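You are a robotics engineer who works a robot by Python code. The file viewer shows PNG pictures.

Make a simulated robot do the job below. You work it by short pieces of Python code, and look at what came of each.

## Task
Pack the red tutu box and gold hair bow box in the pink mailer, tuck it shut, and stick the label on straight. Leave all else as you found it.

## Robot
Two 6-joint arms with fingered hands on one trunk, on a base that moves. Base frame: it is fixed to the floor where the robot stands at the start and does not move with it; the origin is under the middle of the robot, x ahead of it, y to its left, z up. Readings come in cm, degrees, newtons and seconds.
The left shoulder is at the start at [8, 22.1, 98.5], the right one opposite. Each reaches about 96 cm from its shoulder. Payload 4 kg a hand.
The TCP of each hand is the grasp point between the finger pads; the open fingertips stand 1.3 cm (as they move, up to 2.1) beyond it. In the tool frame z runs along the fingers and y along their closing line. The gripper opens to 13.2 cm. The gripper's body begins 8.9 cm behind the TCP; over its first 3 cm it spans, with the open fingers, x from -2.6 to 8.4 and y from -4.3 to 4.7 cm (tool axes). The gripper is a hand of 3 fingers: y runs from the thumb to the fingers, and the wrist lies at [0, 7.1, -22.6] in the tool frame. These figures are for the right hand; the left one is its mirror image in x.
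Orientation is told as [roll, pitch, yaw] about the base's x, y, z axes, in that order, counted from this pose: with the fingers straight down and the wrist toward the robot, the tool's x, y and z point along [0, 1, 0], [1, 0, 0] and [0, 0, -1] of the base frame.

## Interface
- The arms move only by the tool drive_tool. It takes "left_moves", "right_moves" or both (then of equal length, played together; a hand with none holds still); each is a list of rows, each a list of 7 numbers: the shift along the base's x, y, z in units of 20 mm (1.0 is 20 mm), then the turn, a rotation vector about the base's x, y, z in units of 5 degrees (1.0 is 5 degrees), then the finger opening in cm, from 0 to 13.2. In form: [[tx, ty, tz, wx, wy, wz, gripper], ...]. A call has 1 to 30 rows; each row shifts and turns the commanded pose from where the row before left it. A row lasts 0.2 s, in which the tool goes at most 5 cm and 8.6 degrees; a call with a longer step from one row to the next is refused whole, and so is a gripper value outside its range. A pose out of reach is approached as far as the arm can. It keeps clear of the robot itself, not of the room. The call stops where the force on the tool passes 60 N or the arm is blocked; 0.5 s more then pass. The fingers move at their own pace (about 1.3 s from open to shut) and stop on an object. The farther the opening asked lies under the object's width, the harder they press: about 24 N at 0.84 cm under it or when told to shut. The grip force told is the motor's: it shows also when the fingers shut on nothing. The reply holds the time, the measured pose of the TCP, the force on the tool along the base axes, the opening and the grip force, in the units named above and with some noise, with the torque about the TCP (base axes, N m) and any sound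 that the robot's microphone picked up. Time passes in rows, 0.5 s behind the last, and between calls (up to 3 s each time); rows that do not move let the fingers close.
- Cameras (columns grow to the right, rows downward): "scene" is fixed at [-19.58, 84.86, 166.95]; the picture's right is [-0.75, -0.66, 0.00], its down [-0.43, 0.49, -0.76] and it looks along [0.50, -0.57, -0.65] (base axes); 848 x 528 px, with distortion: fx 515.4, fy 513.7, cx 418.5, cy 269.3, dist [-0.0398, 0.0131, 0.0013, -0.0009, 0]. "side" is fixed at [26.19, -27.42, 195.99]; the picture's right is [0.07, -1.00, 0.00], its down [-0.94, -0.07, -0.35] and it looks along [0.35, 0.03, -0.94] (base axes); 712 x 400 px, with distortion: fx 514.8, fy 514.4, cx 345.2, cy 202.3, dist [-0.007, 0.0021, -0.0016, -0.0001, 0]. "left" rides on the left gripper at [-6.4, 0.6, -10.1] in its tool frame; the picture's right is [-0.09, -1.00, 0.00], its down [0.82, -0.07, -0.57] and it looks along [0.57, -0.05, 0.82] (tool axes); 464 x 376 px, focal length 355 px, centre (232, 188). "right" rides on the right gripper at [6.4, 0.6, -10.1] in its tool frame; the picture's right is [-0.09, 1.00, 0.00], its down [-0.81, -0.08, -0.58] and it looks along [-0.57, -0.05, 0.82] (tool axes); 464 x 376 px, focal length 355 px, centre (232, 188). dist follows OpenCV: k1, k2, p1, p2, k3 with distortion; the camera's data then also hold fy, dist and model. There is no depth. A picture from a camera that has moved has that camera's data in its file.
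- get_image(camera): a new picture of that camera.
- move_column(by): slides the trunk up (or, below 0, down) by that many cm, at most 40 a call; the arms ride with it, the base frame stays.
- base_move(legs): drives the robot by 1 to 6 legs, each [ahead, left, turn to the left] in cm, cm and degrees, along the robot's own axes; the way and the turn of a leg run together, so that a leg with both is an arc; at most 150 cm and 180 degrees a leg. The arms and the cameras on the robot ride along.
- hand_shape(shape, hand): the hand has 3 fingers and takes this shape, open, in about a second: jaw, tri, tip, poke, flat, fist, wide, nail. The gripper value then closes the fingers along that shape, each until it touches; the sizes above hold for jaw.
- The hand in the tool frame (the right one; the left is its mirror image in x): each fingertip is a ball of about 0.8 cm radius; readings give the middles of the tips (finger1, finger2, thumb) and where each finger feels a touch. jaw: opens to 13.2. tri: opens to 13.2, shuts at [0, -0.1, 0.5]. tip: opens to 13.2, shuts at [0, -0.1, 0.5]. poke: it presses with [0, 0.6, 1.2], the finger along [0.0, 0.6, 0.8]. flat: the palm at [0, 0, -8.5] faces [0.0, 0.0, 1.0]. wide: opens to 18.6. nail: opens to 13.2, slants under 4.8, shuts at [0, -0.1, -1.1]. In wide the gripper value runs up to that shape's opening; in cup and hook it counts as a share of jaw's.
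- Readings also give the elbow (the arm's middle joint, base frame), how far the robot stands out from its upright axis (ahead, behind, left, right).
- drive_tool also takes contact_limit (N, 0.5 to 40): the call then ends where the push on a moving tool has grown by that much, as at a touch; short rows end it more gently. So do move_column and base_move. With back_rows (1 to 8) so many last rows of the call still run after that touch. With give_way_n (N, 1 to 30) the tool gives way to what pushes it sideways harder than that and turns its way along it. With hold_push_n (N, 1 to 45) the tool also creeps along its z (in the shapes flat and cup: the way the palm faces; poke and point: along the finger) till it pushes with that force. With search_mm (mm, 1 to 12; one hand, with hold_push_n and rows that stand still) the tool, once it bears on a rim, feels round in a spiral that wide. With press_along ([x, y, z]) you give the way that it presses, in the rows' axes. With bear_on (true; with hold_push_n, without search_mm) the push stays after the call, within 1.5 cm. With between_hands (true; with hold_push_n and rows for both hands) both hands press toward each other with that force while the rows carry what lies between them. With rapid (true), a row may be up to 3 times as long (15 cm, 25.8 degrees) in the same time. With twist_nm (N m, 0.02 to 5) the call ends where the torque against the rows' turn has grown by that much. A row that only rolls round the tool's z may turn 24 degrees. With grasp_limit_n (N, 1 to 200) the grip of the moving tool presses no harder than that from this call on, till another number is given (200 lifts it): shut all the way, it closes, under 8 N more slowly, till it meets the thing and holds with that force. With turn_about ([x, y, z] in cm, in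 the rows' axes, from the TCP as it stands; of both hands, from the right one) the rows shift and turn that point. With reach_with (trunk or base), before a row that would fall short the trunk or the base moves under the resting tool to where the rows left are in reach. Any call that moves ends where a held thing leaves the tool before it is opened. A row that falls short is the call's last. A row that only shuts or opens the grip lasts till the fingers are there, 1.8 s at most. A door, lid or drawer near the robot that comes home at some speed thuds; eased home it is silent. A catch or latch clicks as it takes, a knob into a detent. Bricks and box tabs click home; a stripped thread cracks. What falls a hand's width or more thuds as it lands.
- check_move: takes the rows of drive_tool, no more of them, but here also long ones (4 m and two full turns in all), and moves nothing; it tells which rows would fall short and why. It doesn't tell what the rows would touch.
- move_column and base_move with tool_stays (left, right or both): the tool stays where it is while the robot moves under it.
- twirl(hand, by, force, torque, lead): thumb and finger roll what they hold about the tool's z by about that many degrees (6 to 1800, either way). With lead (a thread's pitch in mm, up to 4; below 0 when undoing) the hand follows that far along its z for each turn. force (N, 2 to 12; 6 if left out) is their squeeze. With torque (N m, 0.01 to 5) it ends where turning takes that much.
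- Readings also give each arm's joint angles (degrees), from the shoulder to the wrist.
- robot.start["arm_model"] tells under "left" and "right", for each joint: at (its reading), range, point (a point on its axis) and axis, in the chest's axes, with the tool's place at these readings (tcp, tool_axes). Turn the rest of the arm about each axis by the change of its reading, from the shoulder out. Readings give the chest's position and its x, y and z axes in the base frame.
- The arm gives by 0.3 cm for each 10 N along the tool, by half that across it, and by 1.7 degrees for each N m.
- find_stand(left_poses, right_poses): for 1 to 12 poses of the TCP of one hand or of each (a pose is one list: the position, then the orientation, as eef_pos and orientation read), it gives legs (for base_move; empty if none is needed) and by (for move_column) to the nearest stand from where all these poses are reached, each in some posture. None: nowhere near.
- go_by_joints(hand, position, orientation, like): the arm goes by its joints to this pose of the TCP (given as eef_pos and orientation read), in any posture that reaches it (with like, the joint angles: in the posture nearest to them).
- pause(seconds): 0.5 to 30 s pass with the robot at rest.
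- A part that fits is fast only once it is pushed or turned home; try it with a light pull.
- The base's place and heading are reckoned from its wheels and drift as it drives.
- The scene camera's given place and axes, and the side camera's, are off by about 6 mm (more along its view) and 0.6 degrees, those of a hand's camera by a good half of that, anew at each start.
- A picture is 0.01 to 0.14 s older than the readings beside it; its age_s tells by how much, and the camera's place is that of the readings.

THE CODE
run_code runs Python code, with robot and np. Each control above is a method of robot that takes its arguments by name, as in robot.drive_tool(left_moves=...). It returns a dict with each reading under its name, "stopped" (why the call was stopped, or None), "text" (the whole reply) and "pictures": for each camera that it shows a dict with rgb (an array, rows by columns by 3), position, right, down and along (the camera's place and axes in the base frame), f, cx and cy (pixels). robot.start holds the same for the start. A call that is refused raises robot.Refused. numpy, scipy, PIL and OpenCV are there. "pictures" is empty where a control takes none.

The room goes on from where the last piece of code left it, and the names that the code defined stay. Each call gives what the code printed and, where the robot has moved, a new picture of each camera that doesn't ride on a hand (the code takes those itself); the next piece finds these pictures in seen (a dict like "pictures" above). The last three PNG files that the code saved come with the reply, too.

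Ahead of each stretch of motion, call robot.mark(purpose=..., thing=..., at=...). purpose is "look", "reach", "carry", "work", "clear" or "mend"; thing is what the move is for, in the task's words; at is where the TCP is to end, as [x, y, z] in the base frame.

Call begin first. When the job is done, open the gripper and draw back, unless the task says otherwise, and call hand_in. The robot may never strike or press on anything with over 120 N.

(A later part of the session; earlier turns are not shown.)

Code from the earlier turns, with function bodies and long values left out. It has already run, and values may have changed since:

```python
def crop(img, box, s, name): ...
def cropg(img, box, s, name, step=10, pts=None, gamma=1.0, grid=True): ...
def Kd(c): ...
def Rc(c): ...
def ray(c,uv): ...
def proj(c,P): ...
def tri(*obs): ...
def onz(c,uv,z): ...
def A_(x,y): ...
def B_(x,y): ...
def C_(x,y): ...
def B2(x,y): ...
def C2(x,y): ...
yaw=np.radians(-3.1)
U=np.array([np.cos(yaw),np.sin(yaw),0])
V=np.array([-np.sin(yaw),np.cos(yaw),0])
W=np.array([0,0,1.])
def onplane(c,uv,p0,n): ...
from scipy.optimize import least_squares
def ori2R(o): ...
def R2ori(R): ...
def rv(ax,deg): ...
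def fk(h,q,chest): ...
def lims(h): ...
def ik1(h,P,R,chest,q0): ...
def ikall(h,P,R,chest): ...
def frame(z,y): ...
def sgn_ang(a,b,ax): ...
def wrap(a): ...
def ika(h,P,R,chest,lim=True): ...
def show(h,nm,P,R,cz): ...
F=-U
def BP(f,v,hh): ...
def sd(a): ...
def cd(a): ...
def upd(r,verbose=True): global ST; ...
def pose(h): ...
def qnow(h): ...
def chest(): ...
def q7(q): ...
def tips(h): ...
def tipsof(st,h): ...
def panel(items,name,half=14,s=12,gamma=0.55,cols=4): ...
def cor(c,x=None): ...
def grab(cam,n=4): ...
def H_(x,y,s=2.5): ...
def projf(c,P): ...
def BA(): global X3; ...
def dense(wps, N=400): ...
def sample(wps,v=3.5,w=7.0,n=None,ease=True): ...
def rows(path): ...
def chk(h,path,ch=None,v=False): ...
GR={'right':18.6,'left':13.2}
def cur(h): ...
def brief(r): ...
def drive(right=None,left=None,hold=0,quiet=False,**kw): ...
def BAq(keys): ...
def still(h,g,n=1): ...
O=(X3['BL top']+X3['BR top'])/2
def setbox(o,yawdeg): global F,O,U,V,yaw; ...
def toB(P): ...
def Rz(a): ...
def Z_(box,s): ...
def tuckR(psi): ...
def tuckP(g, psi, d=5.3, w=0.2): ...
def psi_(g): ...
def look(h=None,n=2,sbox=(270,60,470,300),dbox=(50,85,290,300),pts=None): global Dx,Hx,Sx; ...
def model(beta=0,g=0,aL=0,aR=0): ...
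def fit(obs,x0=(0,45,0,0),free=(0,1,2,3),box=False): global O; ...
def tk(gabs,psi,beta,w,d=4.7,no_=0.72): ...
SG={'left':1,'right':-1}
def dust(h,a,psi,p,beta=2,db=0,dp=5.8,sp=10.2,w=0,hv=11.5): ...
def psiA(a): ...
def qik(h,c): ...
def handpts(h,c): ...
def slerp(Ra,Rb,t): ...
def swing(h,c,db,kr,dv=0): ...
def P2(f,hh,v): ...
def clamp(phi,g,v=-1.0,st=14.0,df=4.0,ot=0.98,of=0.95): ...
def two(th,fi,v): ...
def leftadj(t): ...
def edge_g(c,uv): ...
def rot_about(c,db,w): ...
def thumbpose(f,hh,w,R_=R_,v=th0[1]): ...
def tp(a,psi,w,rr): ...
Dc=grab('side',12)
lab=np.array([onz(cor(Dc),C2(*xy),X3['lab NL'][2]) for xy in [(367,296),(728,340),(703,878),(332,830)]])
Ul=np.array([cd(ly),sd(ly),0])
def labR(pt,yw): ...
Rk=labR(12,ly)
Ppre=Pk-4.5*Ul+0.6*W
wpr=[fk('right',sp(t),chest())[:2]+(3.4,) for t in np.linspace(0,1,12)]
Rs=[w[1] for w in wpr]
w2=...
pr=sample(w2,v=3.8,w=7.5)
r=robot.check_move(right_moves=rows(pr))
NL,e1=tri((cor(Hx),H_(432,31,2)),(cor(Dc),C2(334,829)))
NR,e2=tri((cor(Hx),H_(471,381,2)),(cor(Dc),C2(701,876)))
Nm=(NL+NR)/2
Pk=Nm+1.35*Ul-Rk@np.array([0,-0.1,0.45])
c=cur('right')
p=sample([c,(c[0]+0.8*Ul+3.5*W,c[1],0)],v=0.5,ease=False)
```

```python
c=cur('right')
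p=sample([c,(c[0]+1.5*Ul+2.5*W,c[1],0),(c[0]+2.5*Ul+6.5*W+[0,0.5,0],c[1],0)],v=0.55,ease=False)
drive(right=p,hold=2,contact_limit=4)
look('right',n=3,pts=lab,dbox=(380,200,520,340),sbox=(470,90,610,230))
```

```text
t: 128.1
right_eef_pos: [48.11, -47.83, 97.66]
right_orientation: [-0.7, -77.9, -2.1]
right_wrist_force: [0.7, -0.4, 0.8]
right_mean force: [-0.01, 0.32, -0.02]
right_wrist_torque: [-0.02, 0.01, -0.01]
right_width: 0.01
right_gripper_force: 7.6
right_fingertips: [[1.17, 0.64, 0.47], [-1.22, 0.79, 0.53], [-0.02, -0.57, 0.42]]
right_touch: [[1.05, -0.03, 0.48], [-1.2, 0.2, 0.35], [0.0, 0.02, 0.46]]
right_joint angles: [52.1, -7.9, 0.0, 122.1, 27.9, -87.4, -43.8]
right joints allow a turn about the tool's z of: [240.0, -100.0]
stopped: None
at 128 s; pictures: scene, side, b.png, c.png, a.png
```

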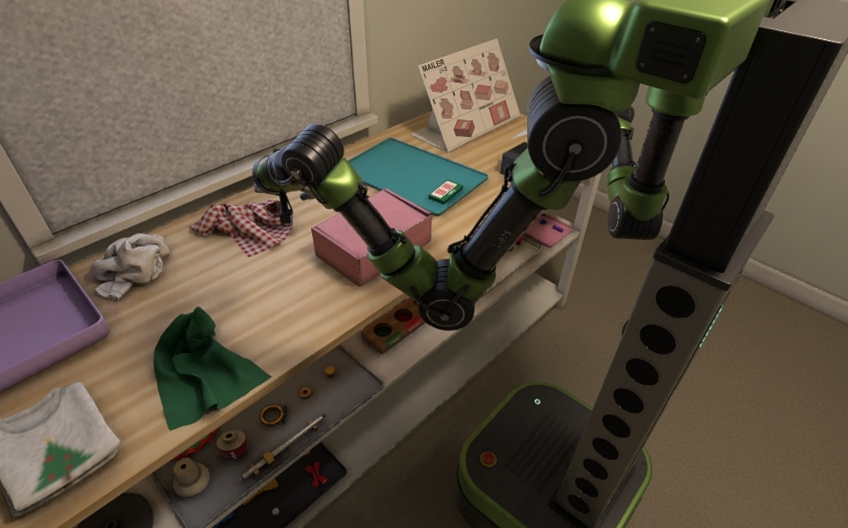

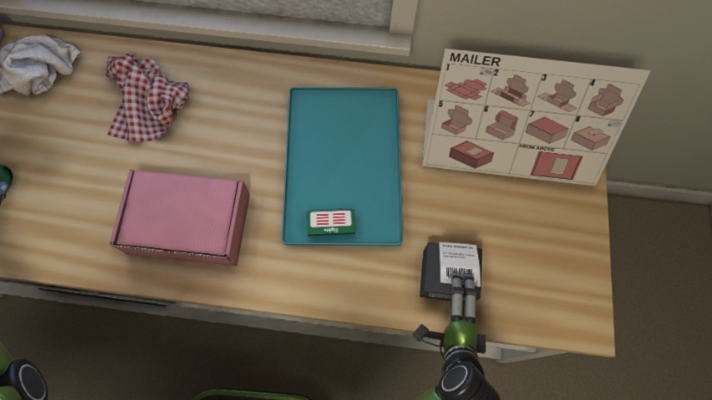

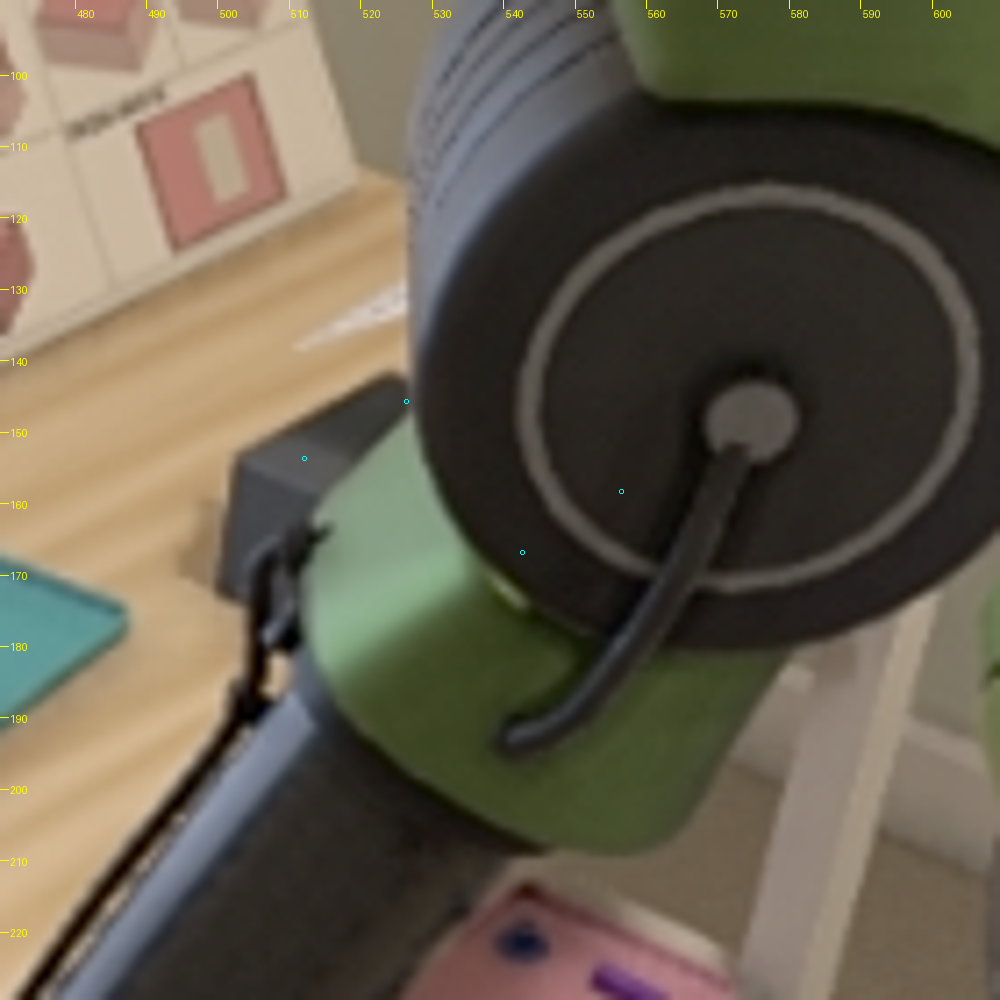

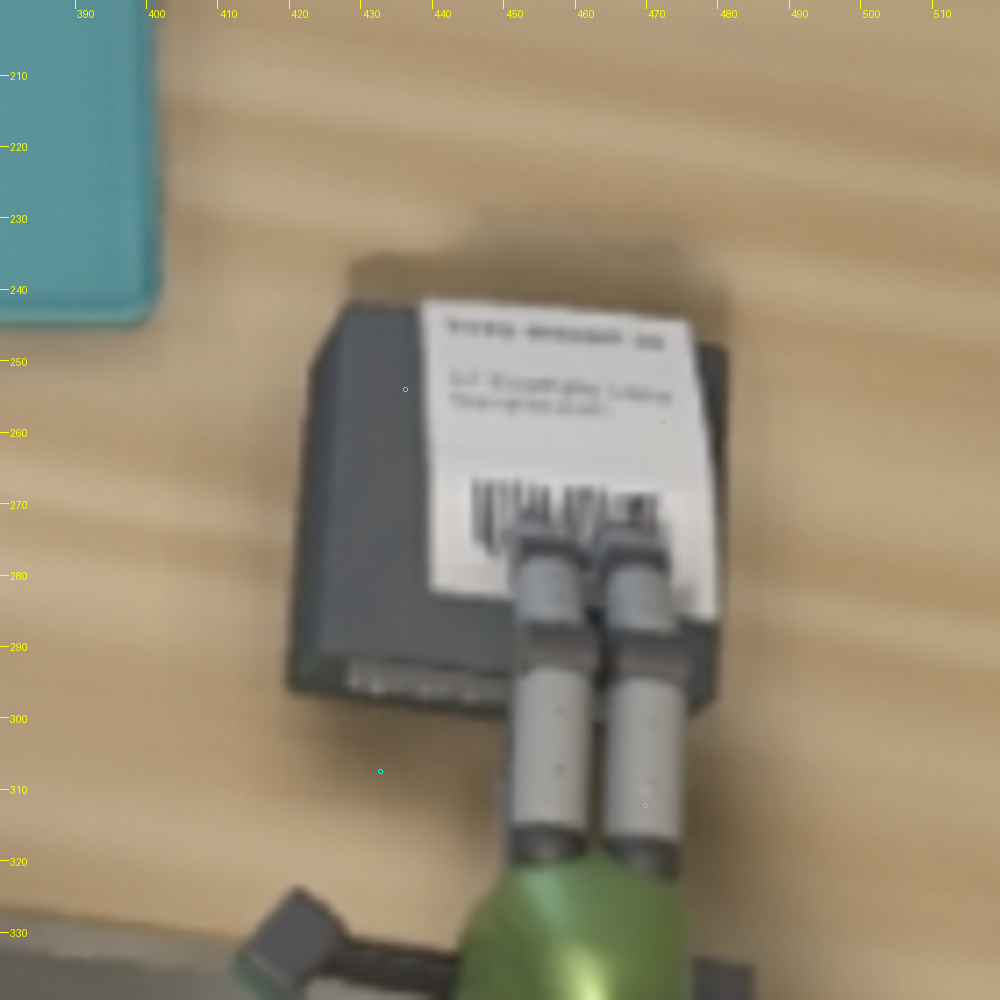

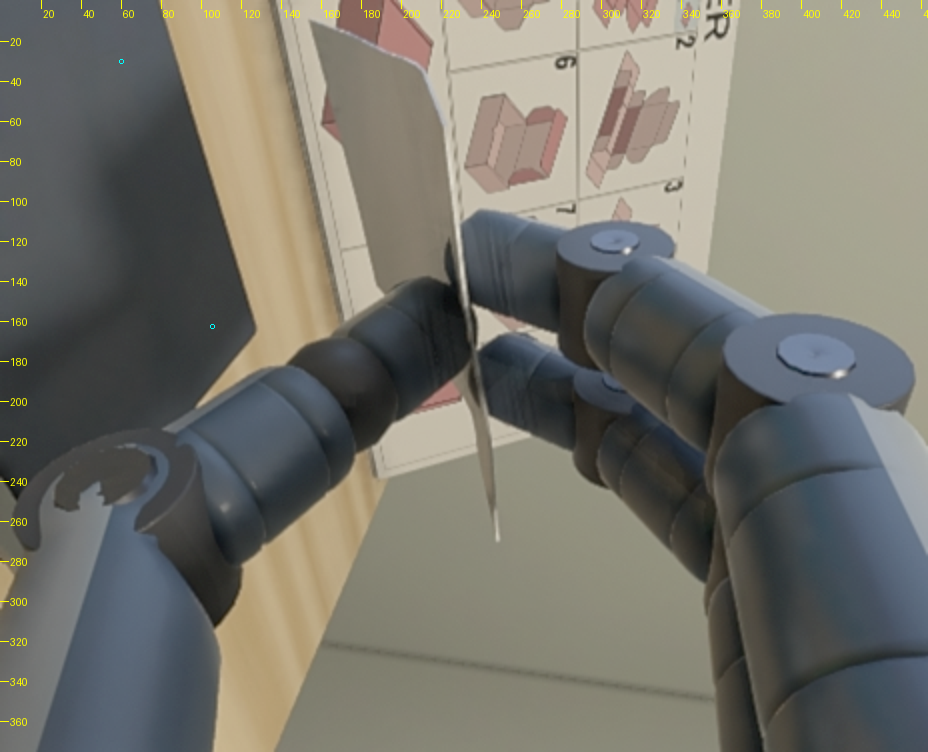

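```python
zd=Z_((380,200),1000/140);zs=Z_((470,90),1000/140)
Pt_,Rt_=pose('right')
LFL,e=tri((cor(Dx),zd(421,297)),(cor(Hx),H_(310,20,2)),(cor(Sx),zs(293,349)));print(LFL,e)
LNL,e=tri((cor(Dx),zd(431,590)),(cor(Hx),H_(444,128,2)));print(LNL,e)
LNR,e=tri((cor(Dx),zd(718,620)),(cor(Hx),H_(498,540,2)));print(LNR,e)
LFR=onz(cor(Dx),zd(688,320),LFL[2]+LNR[2]-LNL[2]);print(LFR)
for nm,P_ in zip('FL FR NL NR'.split(),(LFL,LFR,LNL,LNR)): print(nm,P_-Pt_,Rt_.T@(P_-Pt_))
print(np.linalg.norm(LFL-LNL),np.linalg.norm(LNR-LNL),np.degrees(np.arctan2(*(LFL+LFR-LNL-LNR)[[1,0]])))
# profile of the left edge: plane through NL, FL, vertical
nrm=np.cross(LFL-LNL,W);nrm/=np.linalg.norm(nrm)
for xy in [(444,128),(440,105),(428,72),(418,62),(395,55),(365,42),(335,28),(310,20)]:
    P_=onplane(cor(Hx),H_(*xy,2),LNL,nrm);print(xy,(P_-Pt_).round(2))
cropg(Hx['rgb'],(130,0,270,110),8,'a.png',gamma=0.9)
Dm=grab('side',8);Sm=grab('scene',4)
cropg(Dm['rgb'],(100,160,260,275),7,'c.png',gamma=0.8,pts=proj(cor(Dm),[v for k,v in model(92,90,90,90).items() if k[:3] in('rim','lid')]))
```

```text
[ 56.93 -44.62  92.42] [np.float64(0.17801420934167983), np.float64(0.20857336392034811), np.float64(0.21992109010380842)]
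[ 47.33 -44.    97.99] [np.float64(0.082358666738864), np.float64(0.08235866673883738)]
[ 47.14 -51.64  98.16] [np.float64(0.1136364527552748), np.float64(0.11363645275526574)]
[ 56.97 -52.31  92.59]
FL [ 8.82  3.21 -5.24] [ 3.65 -3.3   9.56]
FR [ 8.86 -4.48 -5.07] [-4.03 -3.07  9.93]
NL [-0.78  3.83  0.33] [ 3.79  0.13 -1.02]
NR [-0.97 -3.81  0.5 ] [-3.85  0.31 -0.86]
11.114798908740102 7.647734531202844 -3.7998067741395114
(444, 128) [-0.48  3.81  0.24]
(440, 105) [ 0.65  3.74 -0.09]
(428, 72) [ 2.8   3.6  -0.83]
(418, 62) [ 3.65  3.55 -1.24]
(395, 55) [ 4.38  3.5  -1.89]
(365, 42) [ 5.91  3.4  -3.01]
(335, 28) [ 7.96  3.27 -4.47]
(310, 20) [ 9.49  3.17 -5.74]
at 128 s; pictures: a.png, c.png
```

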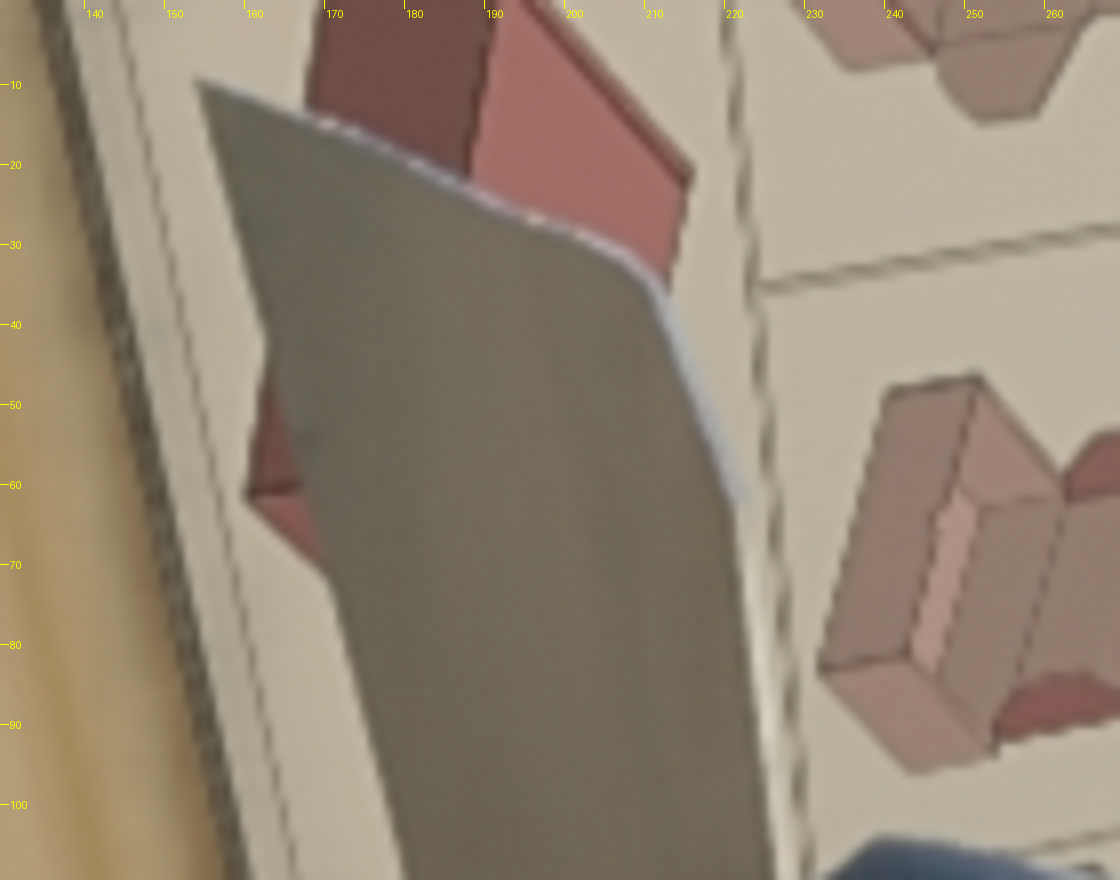

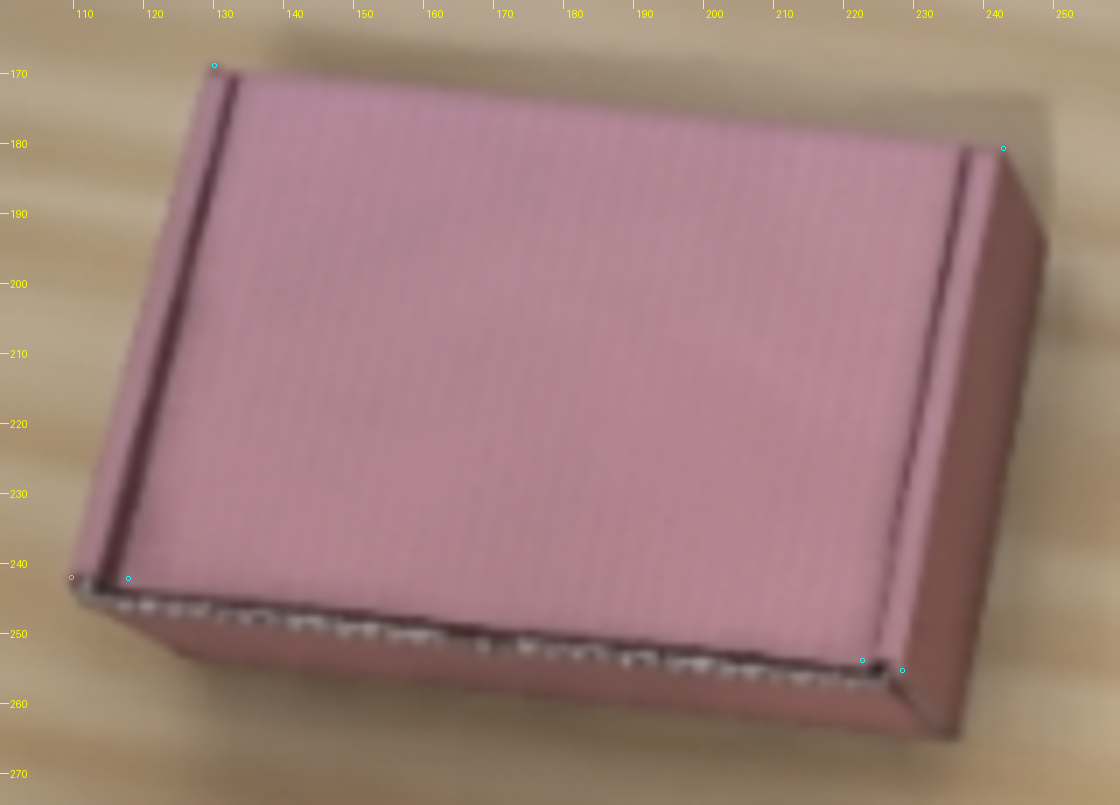

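```python
cH=cor(Hx)
for xy in [(440,283),(465,330),(395,420),(350,470),(300,505),(255,545),(232,560),(200,630),(290,355),(180,425),(90,470)]:
    P_=onplane(cH,H_(*xy,2),Pt_,Rt_[:,0]);print(xy,(Rt_.T@(P_-Pt_)).round(2))
print('hand heading',np.degrees(np.arctan2(Rt_[1,2],Rt_[0,2])),'roll',np.degrees(np.arcsin(Rt_[2,0])))
by=np.degrees(yaw)
Rh=labR(12,by+0.3)
Ph=BP(11.75,-2+0.2,7.3)
c=cur('right')
wpr=[c,(np.array([52,-38,99.5]),slerp(c[1],Rh,.2),0),(np.array([56,-20,99.5]),slerp(c[1],Rh,.6),0),(np.array([57,0,99]),Rh,0),(Ph,Rh,0)]
pr=sample(wpr,v=3.0,w=6);chk('right',pr)
RL=dust('left',0,5,60)[1];tipL=np.array([-1.2,0.8,0.5])
def lpress(f,v,hh,R_=RL,w=0): return (BP(f,v,hh)-R_@tipL,R_,w)
cl=cur('left');EL=lpress(4.4,9,7)
pl=sample([cl,EL],n=len(pr)-1);chk('left',pl)
for c_ in (lpress(4.6,-2,0.75),lpress(12.5,-2,.3)): print(qik('left',c_).round(),toB(handpts('left',c_)).round(1).tolist())
r=robot.check_move(right_moves=rows(pr),left_moves=rows(pl));print(r['text'])
```

```text
(440, 283) [ 0.   -0.45  2.38]
(465, 330) [0.   0.04 0.59]
(395, 420) [-0.   -0.97 -1.75]
(350, 470) [ 0.   -1.5  -2.76]
(300, 505) [-0.   -2.06 -3.36]
(255, 545) [ 0.   -2.49 -3.99]
(232, 560) [ 0.   -2.72 -4.2 ]
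(200, 630) [ 0.   -2.81 -5.15]
(290, 355) [-0.   -2.93  0.2 ]
(180, 425) [ 0.   -4.26 -1.53]
(90, 470) [ 0.   -5.25 -2.42]
hand heading -2.8159034569916863 roll -0.14672950415214933
right rows 22 qmin [-49. -14. 100. -29. -88. -44.] qmax [ 52.  10. 131.  27. -79.  47.] margin [ 55.  52.  16. 135.  27. 125.] maxstep 6.3
left rows 22 qmin [  10.   17.   94.   21.  -92. -171.] qmax [  33.   24.  128.   28.  -78. -137.] margin [ 74.  83.  19. 136.  23.   1.] maxstep 2.3
[  -2.   20.   91.   20.  -66. -164.] [[2.9, -2.8, 1.4], [4.4, -4.1, 2.0], [4.6, -2.0, 0.8], [0.2, -0.5, 5.1], [7.5, -2.2, 5.7], [7.7, -0.1, 4.5], [5.4, 9.1, 6.4], [4.2, 3.0, 11.7], [11.8, 7.9, 21.3]]
[  -3.    8.  106.   20.  -69. -163.] [[10.8, -2.8, 1.0], [12.3, -4.1, 1.5], [12.5, -2.0, 0.3], [8.1, -0.5, 4.6], [15.4, -2.2, 5.2], [15.6, -0.1, 4.0], [13.3, 9.1, 6.0], [12.1, 3.0, 11.3], [19.7, 7.9, 20.9]]
every row is in reach
left fingertips at the last pose, as now bent (base frame): [[63.4, 20.9, 96.2], [63.6, 18.8, 97.4], [68.2, 20.1, 96.9]]
right fingertips at the last pose, as now bent (base frame): [[57.8, 11.4, 97.1], [57.8, 9.0, 97.2], [57.5, 10.3, 95.9]]
at 128 s; pictures: scene, side
```

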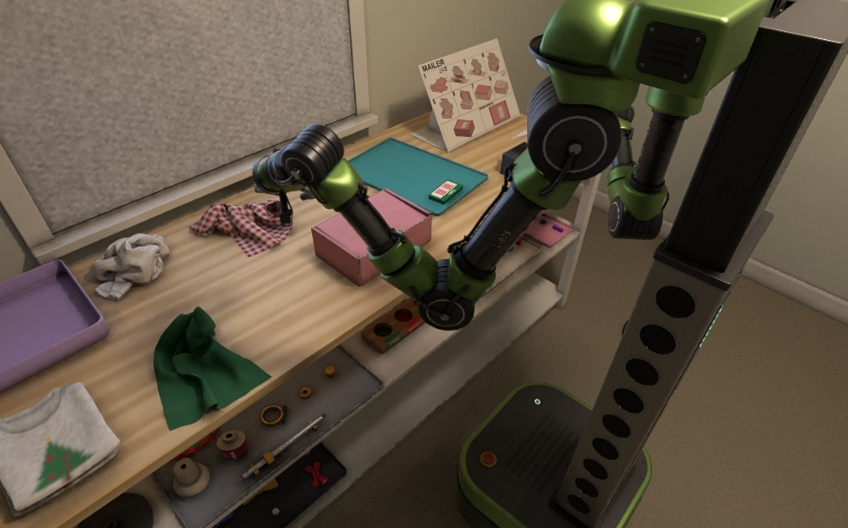

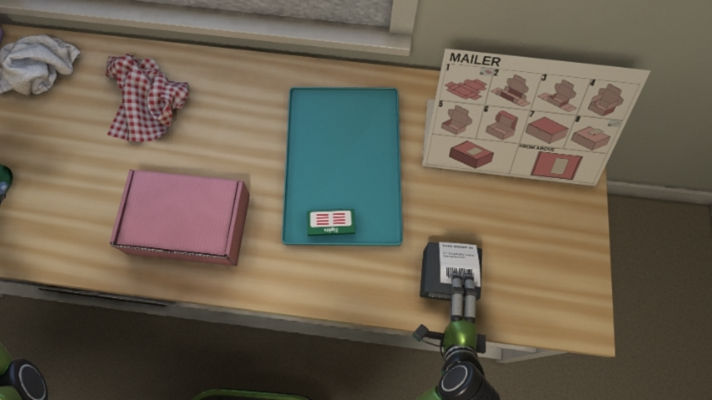

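```python
RL=dust('left',0,14,53)[1]
EL=lpress(4.4,8,6.5,R_=RL)
pl=sample([cl,EL],n=len(pr)-1);chk('left',pl)
drive(right=pr,left=pl,hold=3)
for h in SG: print(h,toB(tips(h)))
tgt=np.array([BP(2.85,1.8,0),BP(2.85,-5.8,0),BP(14.3,-5.8,-.45),BP(14.3,1.8,-.45)])
look('both',n=5,pts=tgt,dbox=(100,150,260,300),sbox=(300,140,460,300))
```

```text
left rows 22 qmin [  11.   16.   97.   21.  -92. -162.] qmax [  33.   21.  128.   28.  -72. -137.] margin [ 74.  82.  19. 136.  23.  10.] maxstep 2.2
t: 133.7
left_eef_pos: [65.76, 19.38, 96.83]
left_orientation: [37.2, 0.0, -167.9]
left_wrist_force: [0.0, 1.2, 0.2]
left_mean force: [0.41, 0.0, -0.15]
left_wrist_torque: [0.01, 0.01, 0.01]
left_width: 0.03
left_gripper_force: 16.3
left_fingertips: [[-1.22, 0.33, 0.46], [1.17, 0.39, 0.44], [0.0, -0.19, 0.22]]
left_joint angles: [10.8, 20.3, 0.0, 97.4, 28.0, -72.7, -162.0]
right_eef_pos: [57.18, 10.42, 96.51]
right_orientation: [1.3, -78.4, -2.7]
right_wrist_force: [-0.1, -0.7, -0.5]
right_mean force: [0.06, 0.35, -0.03]
right_wrist_torque: [-0.01, 0.01, -0.01]
right_width: 0.01
right_gripper_force: 8.0
right_fingertips: [[1.17, 0.64, 0.47], [-1.22, 0.79, 0.53], [-0.02, -0.57, 0.42]]
right_touch: [[1.03, 0.01, 0.44], [-1.24, 0.19, 0.46], [0.07, -0.02, 0.35]]
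right_joint angles: [-49.3, 9.5, 0.0, 100.5, -28.9, -84.0, 47.3]
left joints allow a turn about the tool's z of: [0.0, -80.0]
right joints allow a turn about the tool's z of: [90.0, -240.0]
stopped: None
left [[4.05 8.17 6.48]
 [3.65 6.32 7.94]
 [3.35 7.49 7.41]]
right [[11.26 -0.49  7.8 ]
 [11.15 -2.88  7.93]
 [11.54 -1.68  6.62]]
at 134 s; pictures: scene, side, b.png, c.png, a.png
```

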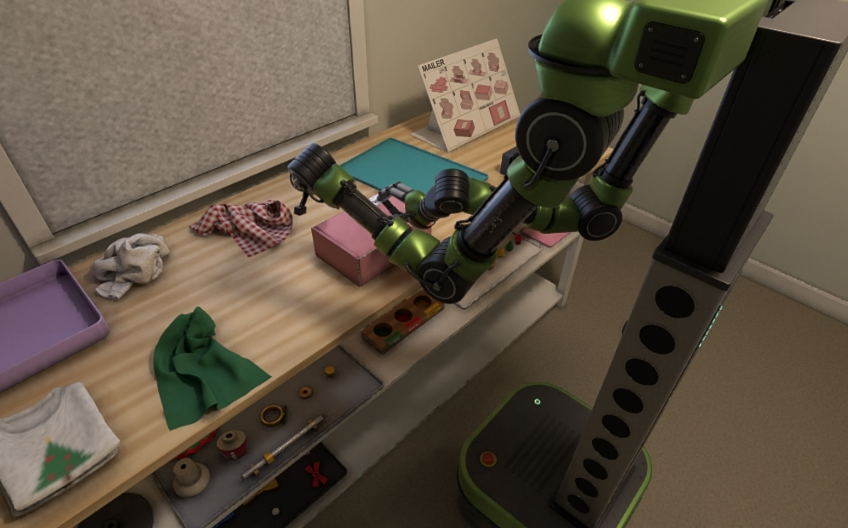

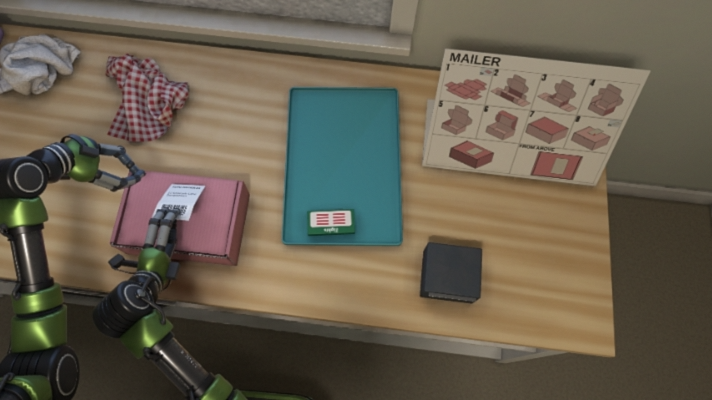

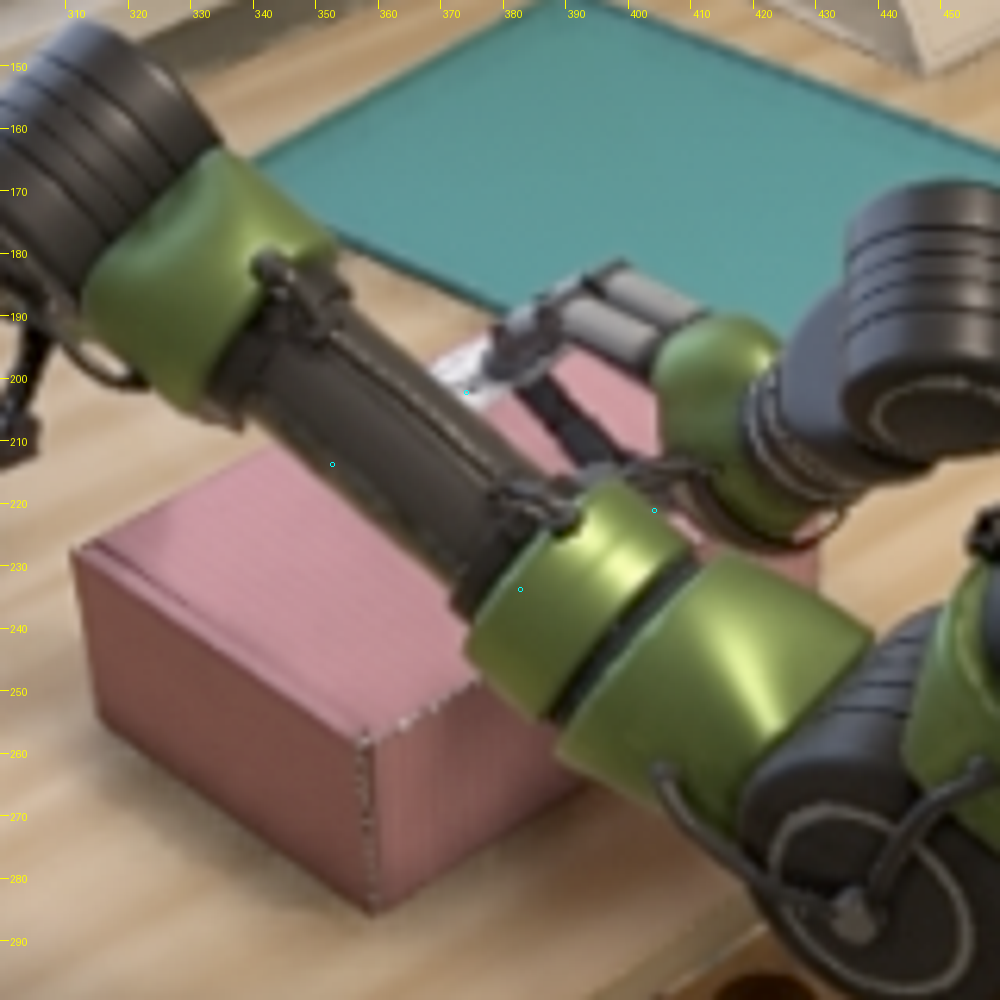

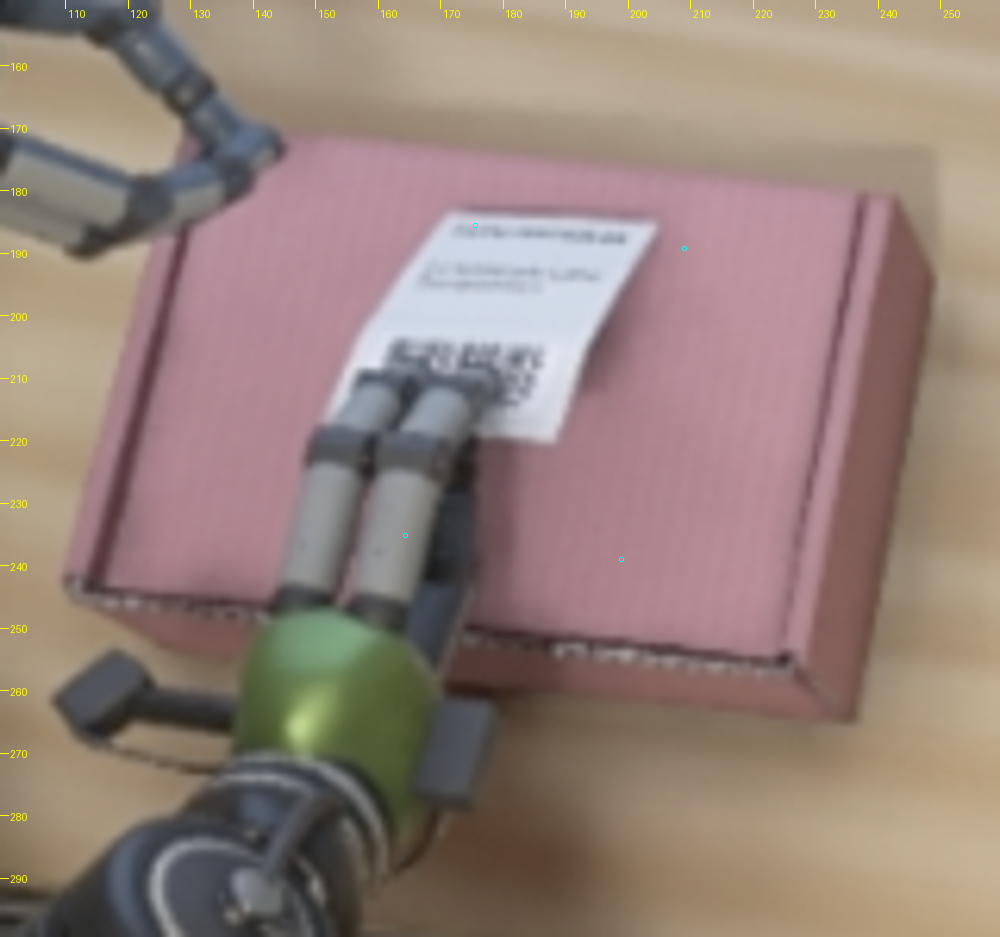

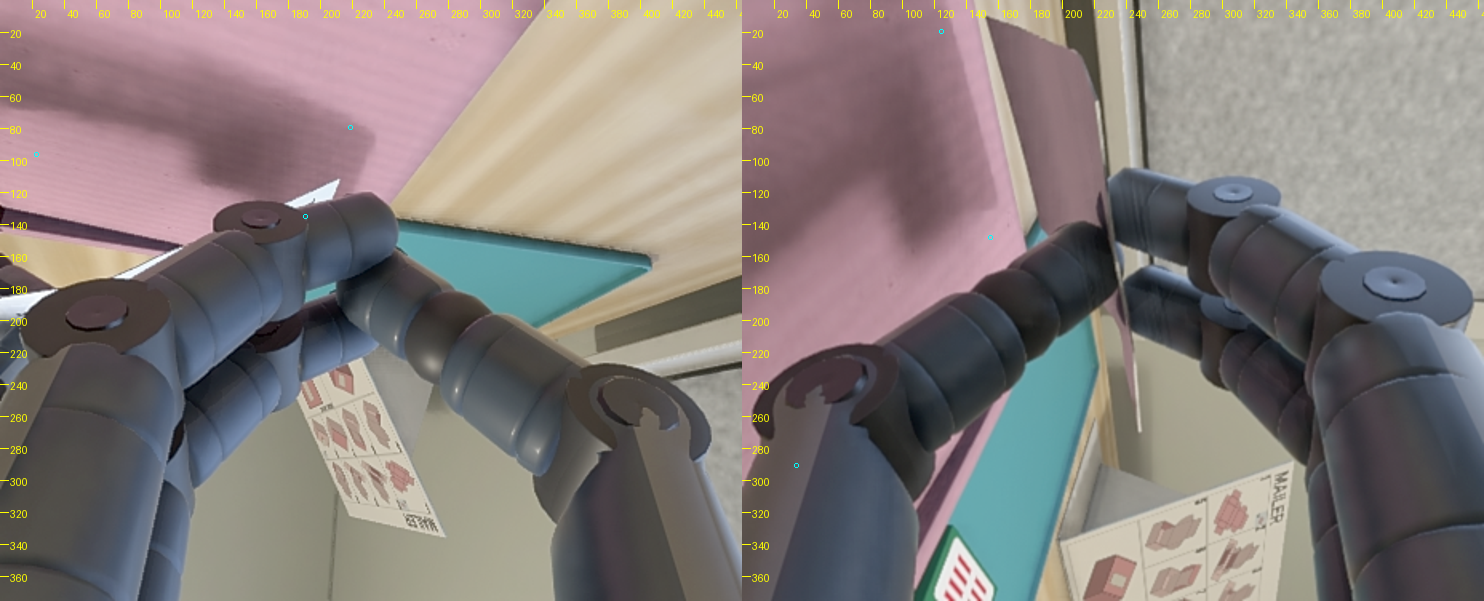

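```python
z4=Z_((100,150),6.25);Hr=Hx['right'];Hl=Hx['left'];cr_=cor(Hr)
FL,e=tri((cor(Dx),z4(447,212)),(cr_,H_(987-742,17,1.6)),(cor(Hl),H_(339,179,1.6)));print('FL',toB(FL),e)
NR,e=tri((cor(Dx),z4(556,442)),(cr_,H_(1140-742,432,1.6)));print('NR',toB(NR),e)
o1,v1=ray(cr_,H_(987-742,17,1.6));o2,v2=ray(cr_,H_(1040-742,225,1.6));n_=np.cross(v1,v2)
FR=onplane(cor(Dx),z4(658,221),o1,n_);print('FR',toB(FR))
FL2=onplane(cor(Dx),z4(447,212),o1,n_);print('FL2',toB(FL2))
cropg(Dx['rgb'],(140,170,220,230),14,'c.png',gamma=1.0,step=5)
cropg(Hr['rgb'],(130,0,290,290),4,'a.png',gamma=0.6)
```

```text
FL [3.2  2.1  2.04] [np.float64(0.01594418602352418), np.float64(0.20894777556221117), np.float64(0.19988373939777315)]
NR [12.63 -5.46  7.71] [np.float64(0.12427739984422118), np.float64(0.12427739984420735)]
FR [ 2.73 -5.37  2.15]
FL2 [3.09 2.2  1.78]
at 134 s; pictures: c.png, a.png
```

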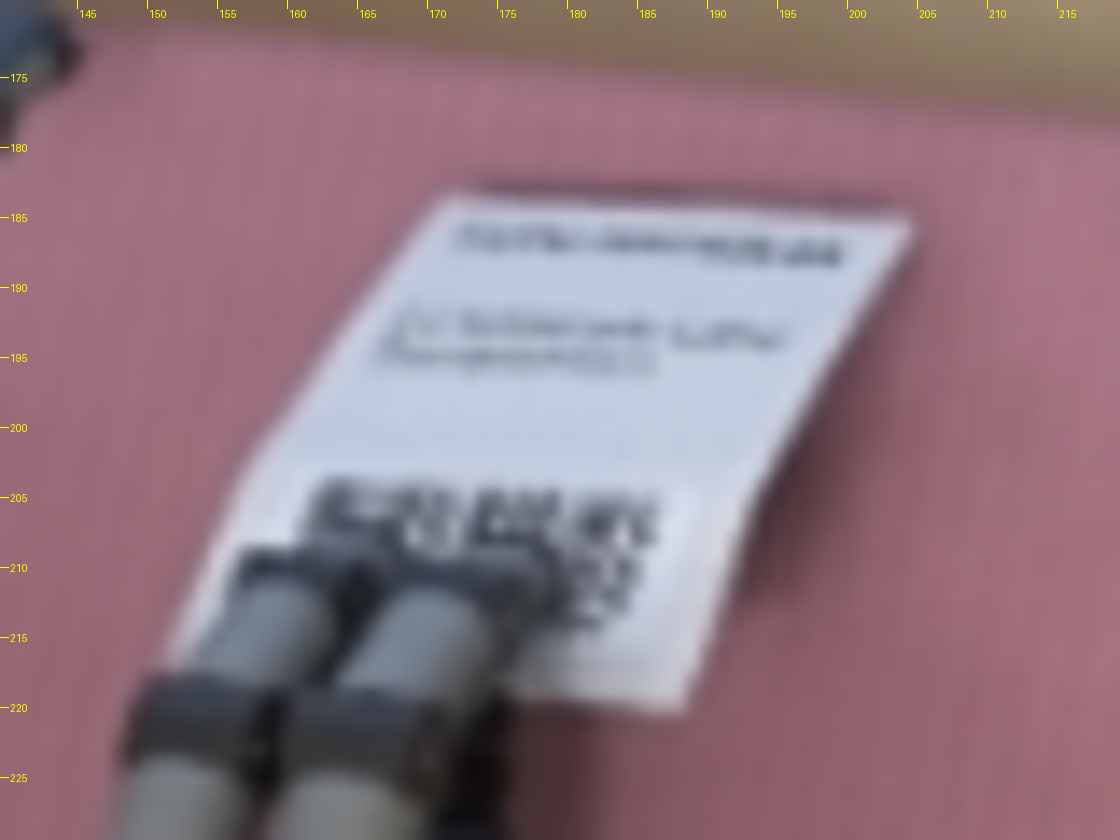

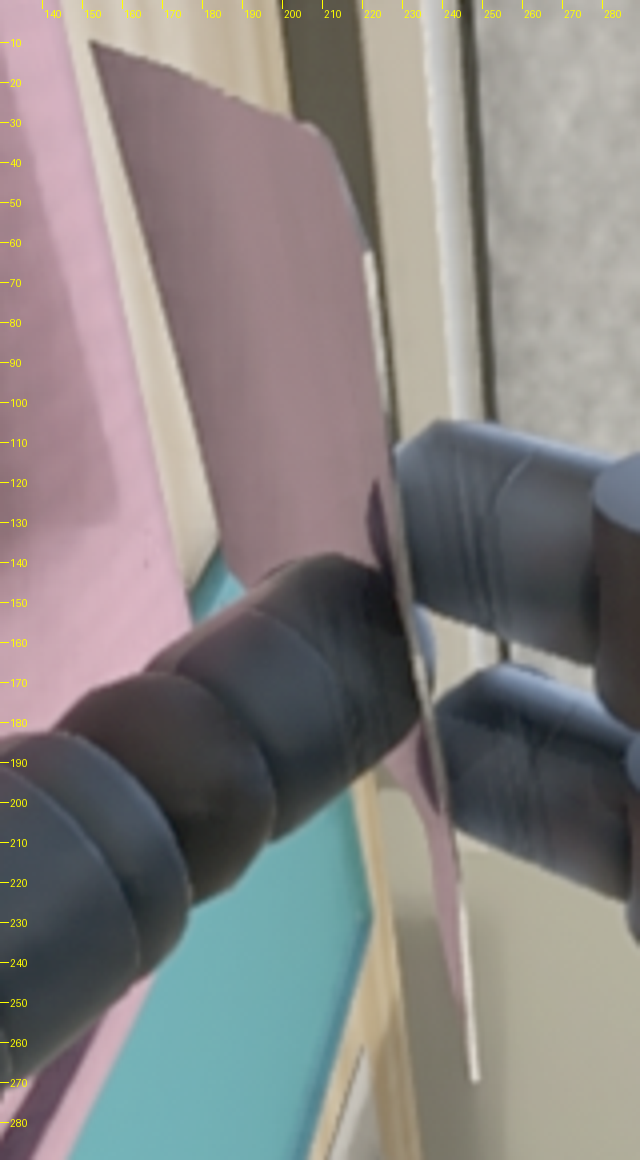

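```python
def labmodel(x,Wd=7.6,L=11.45):
    # x: near-edge middle (f,v,h), pitch, roll (about own long axis), in-plane yaw, bend, L1
    Rm=np.array([U,V,W]).T@rv([0,1,0],x[3])@rv([1,0,0],x[4])@rv([0,0,1],x[5])
    n=BP(*x[:3]);k=n+Rm[:,0]*x[7];R2=Rm@rv([0,1,0],x[6]);fa=k+R2[:,0]*(L-x[7]);y=Rm[:,1]*Wd/2
    return dict(NL=n+y,NR=n-y,KL=k+y,KR=k-y,FL=fa+y,FR=fa-y)
z5=Z_((140,170),14);z6=Z_((130,0),4)
ob=[(Dx,'FL',z5(440,195),.4),(Dx,'FR',z5(917,218),.4),(Dx,'NR',z5(686,714),.4),(Dx,'KL',z5(250,455),.9),(Dx,'KR',z5(755,500),.9),
(Hr,'FL',z6(89,41),1.2),(Hr,'FR',z6(226,566),1.5),(Hr,'NL',z6(368,251),1.2),(Hr,'NR',z6(476,1081),1.2),(Hr,'KL',z6(322,134),3)]
def f(z):
    m=labmodel(z[:8]);r=[]
    for c,k,uv,s in ob: r.append((projf(cor(c),m[k]+(z[8:11] if c is Hr else 0))-uv)/s)
    return np.r_[np.concatenate(r),z[8:11]/0.2]
s=least_squares(f,[12.7,-1.6,7.6,18,0,0,19,3.8,0,0,0]);print(s.x,s.fun.round(1))
print(np.sqrt(np.diag(np.linalg.inv(s.jac.T@s.jac))))
print({k:toB(v) for k,v in labmodel(s.x).items()},toB(pose('right')[0]))
# lid yaw from the side picture's edges
def edgefit(img,p0,p1,half=3.5,n=30,ch=None):
    from scipy.ndimage import map_coordinates
    p0,p1=np.array(p0,float),np.array(p1,float);d=(p1-p0)/np.linalg.norm(p1-p0);nn=np.array([-d[1],d[0]]);g=ch(img.astype(float));out=[]
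    ts=np.arange(-half,half+.01,.1)
    for t in np.linspace(0,1,n):
        q=p0+(p1-p0)*t;pr_=map_coordinates(g,[q[1]+ts*nn[1],q[0]+ts*nn[0]],order=3);gr=np.abs(np.gradient(pr_));w=np.maximum(gr-.5*gr.max(),0);out.append(q+nn*(w@ts)/w.sum())
    return np.array(out)
def lineB(c,pts,hfun):
    P_=np.array([toB(onz(cor(c),p,O[2])) for p in pts])
    for i in range(2): P_=np.array([toB(onz(cor(c),p,O[2]+hfun(q[0]))) for p,q in zip(pts,P_)])
    m=P_.mean(0);d=np.linalg.svd(P_[:,:2]-m[:2])[2][0]
    return m.round(2),round(float((np.degrees(np.arctan2(d[1],-d[0]))+45)%90-45),2)
rg=lambda a:a[...,2]-a[...,1]
print('back',lineB(Dm,edgefit(Dm['rgb'],(137,169.9),(233,179.8),ch=rg),lambda f:0.05))
print('left',lineB(Dm,edgefit(Dm['rgb'],(128.3,173),(110.2,238),ch=rg),lambda f:0))
```

```text
[12.75 -1.67  7.68 18.91 -2.04  0.47 17.37  3.79  0.12  0.09  0.  ] [ 0.9 -0.4  0.3  2.  -1.2 -1.9  0.2  0.4 -0.1  0.   1.7 -1.5 -1.3  0.6 -0.8  0.8  0.6 -0.  -0.2 -0.6  0.6  0.4  0. ]
[0.08 0.08 0.18 1.43 0.34 0.24 2.01 0.16 0.1  0.09 0.18]
{'NL': array([12.82,  2.13,  7.56]), 'NR': array([12.67, -5.46,  7.8 ]), 'KL': array([9.24, 2.16, 6.34]), 'KR': array([ 9.09, -5.43,  6.57]), 'FL': array([3.06, 2.14, 1.8 ]), 'FR': array([ 2.91, -5.45,  2.04])} [11.84 -1.66  7.27]
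back (array([-0.05,  0.29,  0.05]), 0.29)
left (array([ 8.81, 13.12,  0.  ]), 0.3)
at 134 s; pictures: none, as the robot has not moved
```

```python
c=cur('right');b0_=toB(c[0])
Rroll=rv(c[1][:,2],2.0)@c[1]
print('roll check',Rroll[2,0],c[1][2,0])
def lay(th,hh):
    hk=hh-2.8*sd(th+5);ff=2.85+np.sqrt(7.66**2-hk**2)+2.8*cd(th+5)
    return (BP(ff,-2.0,hh),rv(V,th-12)@Rroll,0)
print([toB(lay(*a)[0]) for a in ((12,5.35),(24,4),(35,2.85))],R2ori(lay(35,2.85)[1]))
a=lay(12,5.35)
pr=[c,(a[0]+1.55*W+0.05*F,slerp(c[1],Rroll,.5),0),(a[0]+1.0*W,Rroll,0),(a[0]+0.45*W,Rroll,0),a]+[lay(t,np.interp(t,[12,18,24,30,35],[5.35,4.7,4.0,3.35,2.85])) for t in (14.5,17.5,21,24.5,28,31,33.5,35)]
chk('right',pr)
tipL=np.array([-1.22,0.33,0.46]);GR['left']=0
pl=sample([cur('left'),lpress(4.3,2,5.2,R_=RL),lpress(4.4,-2,2.6,R_=RL)],n=len(pr)-1);chk('left',pl)
r=robot.check_move(right_moves=rows(pr),left_moves=rows(pl));print(r['text'])
print(toB(handpts('right',pr[-1])).round(1));print(toB(handpts('left',pl[-1])).round(1))
```

```text
roll check 0.0387458260648589 0.004561921871159929
[array([11.7 , -2.  ,  5.35]), array([12.49, -2.  ,  4.  ]), array([12.58, -2.  ,  2.85])] [  3.65 -55.32  -5.71]
right rows 12 qmin [ -49.    8.   97.  -29. -100.   44.] qmax [-44.  15. 100. -10. -80.  50.] margin [ 58.  74.  47. 135.  15. 122.] maxstep 3.2
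left rows 12 qmin [  -1.   16.   96.   19.  -72. -162.] qmax [  11.   20.   98.   28.  -64. -153.] margin [ 96.  82.  49. 136.  43.  10.] maxstep 1.3
every row is in reach
left fingertips at the last pose, as now bent (base frame): [[64.7, 9.9, 91.9], [65.1, 8.0, 93.3], [65.3, 9.2, 92.8]]
right fingertips at the last pose, as now bent (base frame): [[57.3, 11.1, 92.4], [57.3, 8.7, 92.5], [56.4, 10.0, 91.4]]
[[12.7 -2.   2. ]
 [11.7 -0.8  3.3]
 [11.7 -3.2  3.2]
 [17.8 -1.9  2. ]
 [13.6 -1.   8.1]
 [13.6 -3.4  8. ]
 [20.4  5.9  9.3]
 [22.  -2.1  9.4]
 [27.1 -2.5 21.5]]
[[ 3.1 -2.6  3.4]
 [ 4.4 -4.   4. ]
 [ 4.8 -2.2  2.6]
 [ 0.9  0.5  6.7]
 [ 7.8 -2.2  7.5]
 [ 8.3 -0.3  6. ]
 [ 7.5  9.3  6.9]
 [ 5.6  4.1 12.9]
 [14.1  8.9 21.7]]
at 134 s; pictures: scene, side
```

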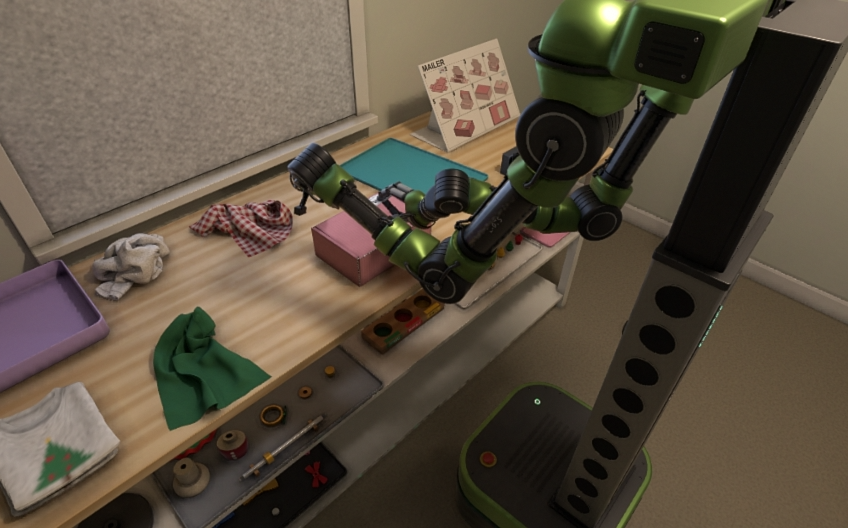

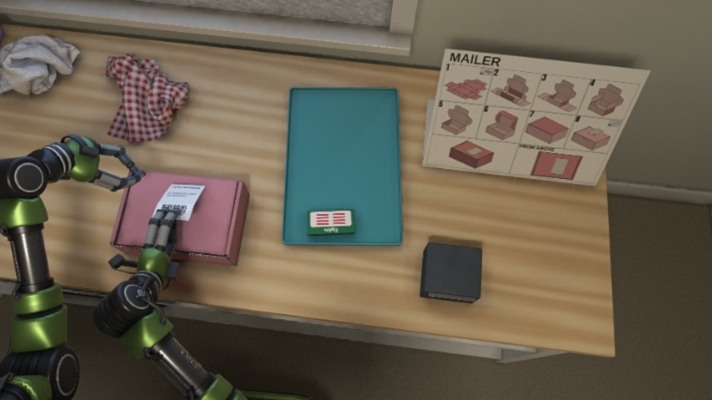

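```python
robot.mark(purpose='carry',thing='label',at=pr[-1][0].tolist())
drive(right=pr,left=pl,hold=2)
for h in SG: print(h,toB(tips(h)))
look('both',n=5,pts=tgt,dbox=(120,150,250,270),sbox=(300,140,460,300))
```

```text
t: 136.6
left_eef_pos: [65.13, 9.24, 93.07]
left_orientation: [37.2, 0.1, -167.9]
left_wrist_force: [0.0, 0.3, -0.4]
left_mean force: [-0.13, 0.08, -0.39]
left_wrist_torque: [0.02, -0.03, -0.01]
left_width: 0.03
left_gripper_force: 16.0
left_fingertips: [[-1.22, 0.33, 0.46], [1.17, 0.39, 0.44], [0.0, -0.19, 0.22]]
left_joint angles: [-1.3, 16.1, 0.0, 96.7, 19.6, -63.9, -153.3]
right_eef_pos: [56.36, 9.87, 92.09]
right_orientation: [3.5, -54.9, -5.8]
right_wrist_force: [0.0, 0.1, 0.0]
right_mean force: [-0.11, -0.33, -0.16]
right_wrist_torque: [-0.01, -0.01, 0.02]
right_width: 0.01
right_gripper_force: 8.4
right_fingertips: [[1.17, 0.64, 0.47], [-1.18, 0.78, 0.44], [-0.02, -0.57, 0.42]]
right_touch: [[1.07, 0.05, 0.37], [-1.25, 0.23, 0.33], [0.07, -0.05, 0.4]]
right_joint angles: [-43.5, 15.2, 0.0, 97.7, -9.7, -100.8, 43.9]
left joints allow a turn about the tool's z of: [10.0, -90.0]
right joints allow a turn about the tool's z of: [110.0, -30.0]
stopped: None
left [[ 4.34 -1.99  2.72]
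 [ 3.95 -3.84  4.18]
 [ 3.64 -2.66  3.65]]
right [[11.87 -1.09  3.14]
 [11.86 -3.45  3.19]
 [12.63 -2.24  2.14]]
at 137 s; pictures: scene, side, b.png, c.png, a.png
```

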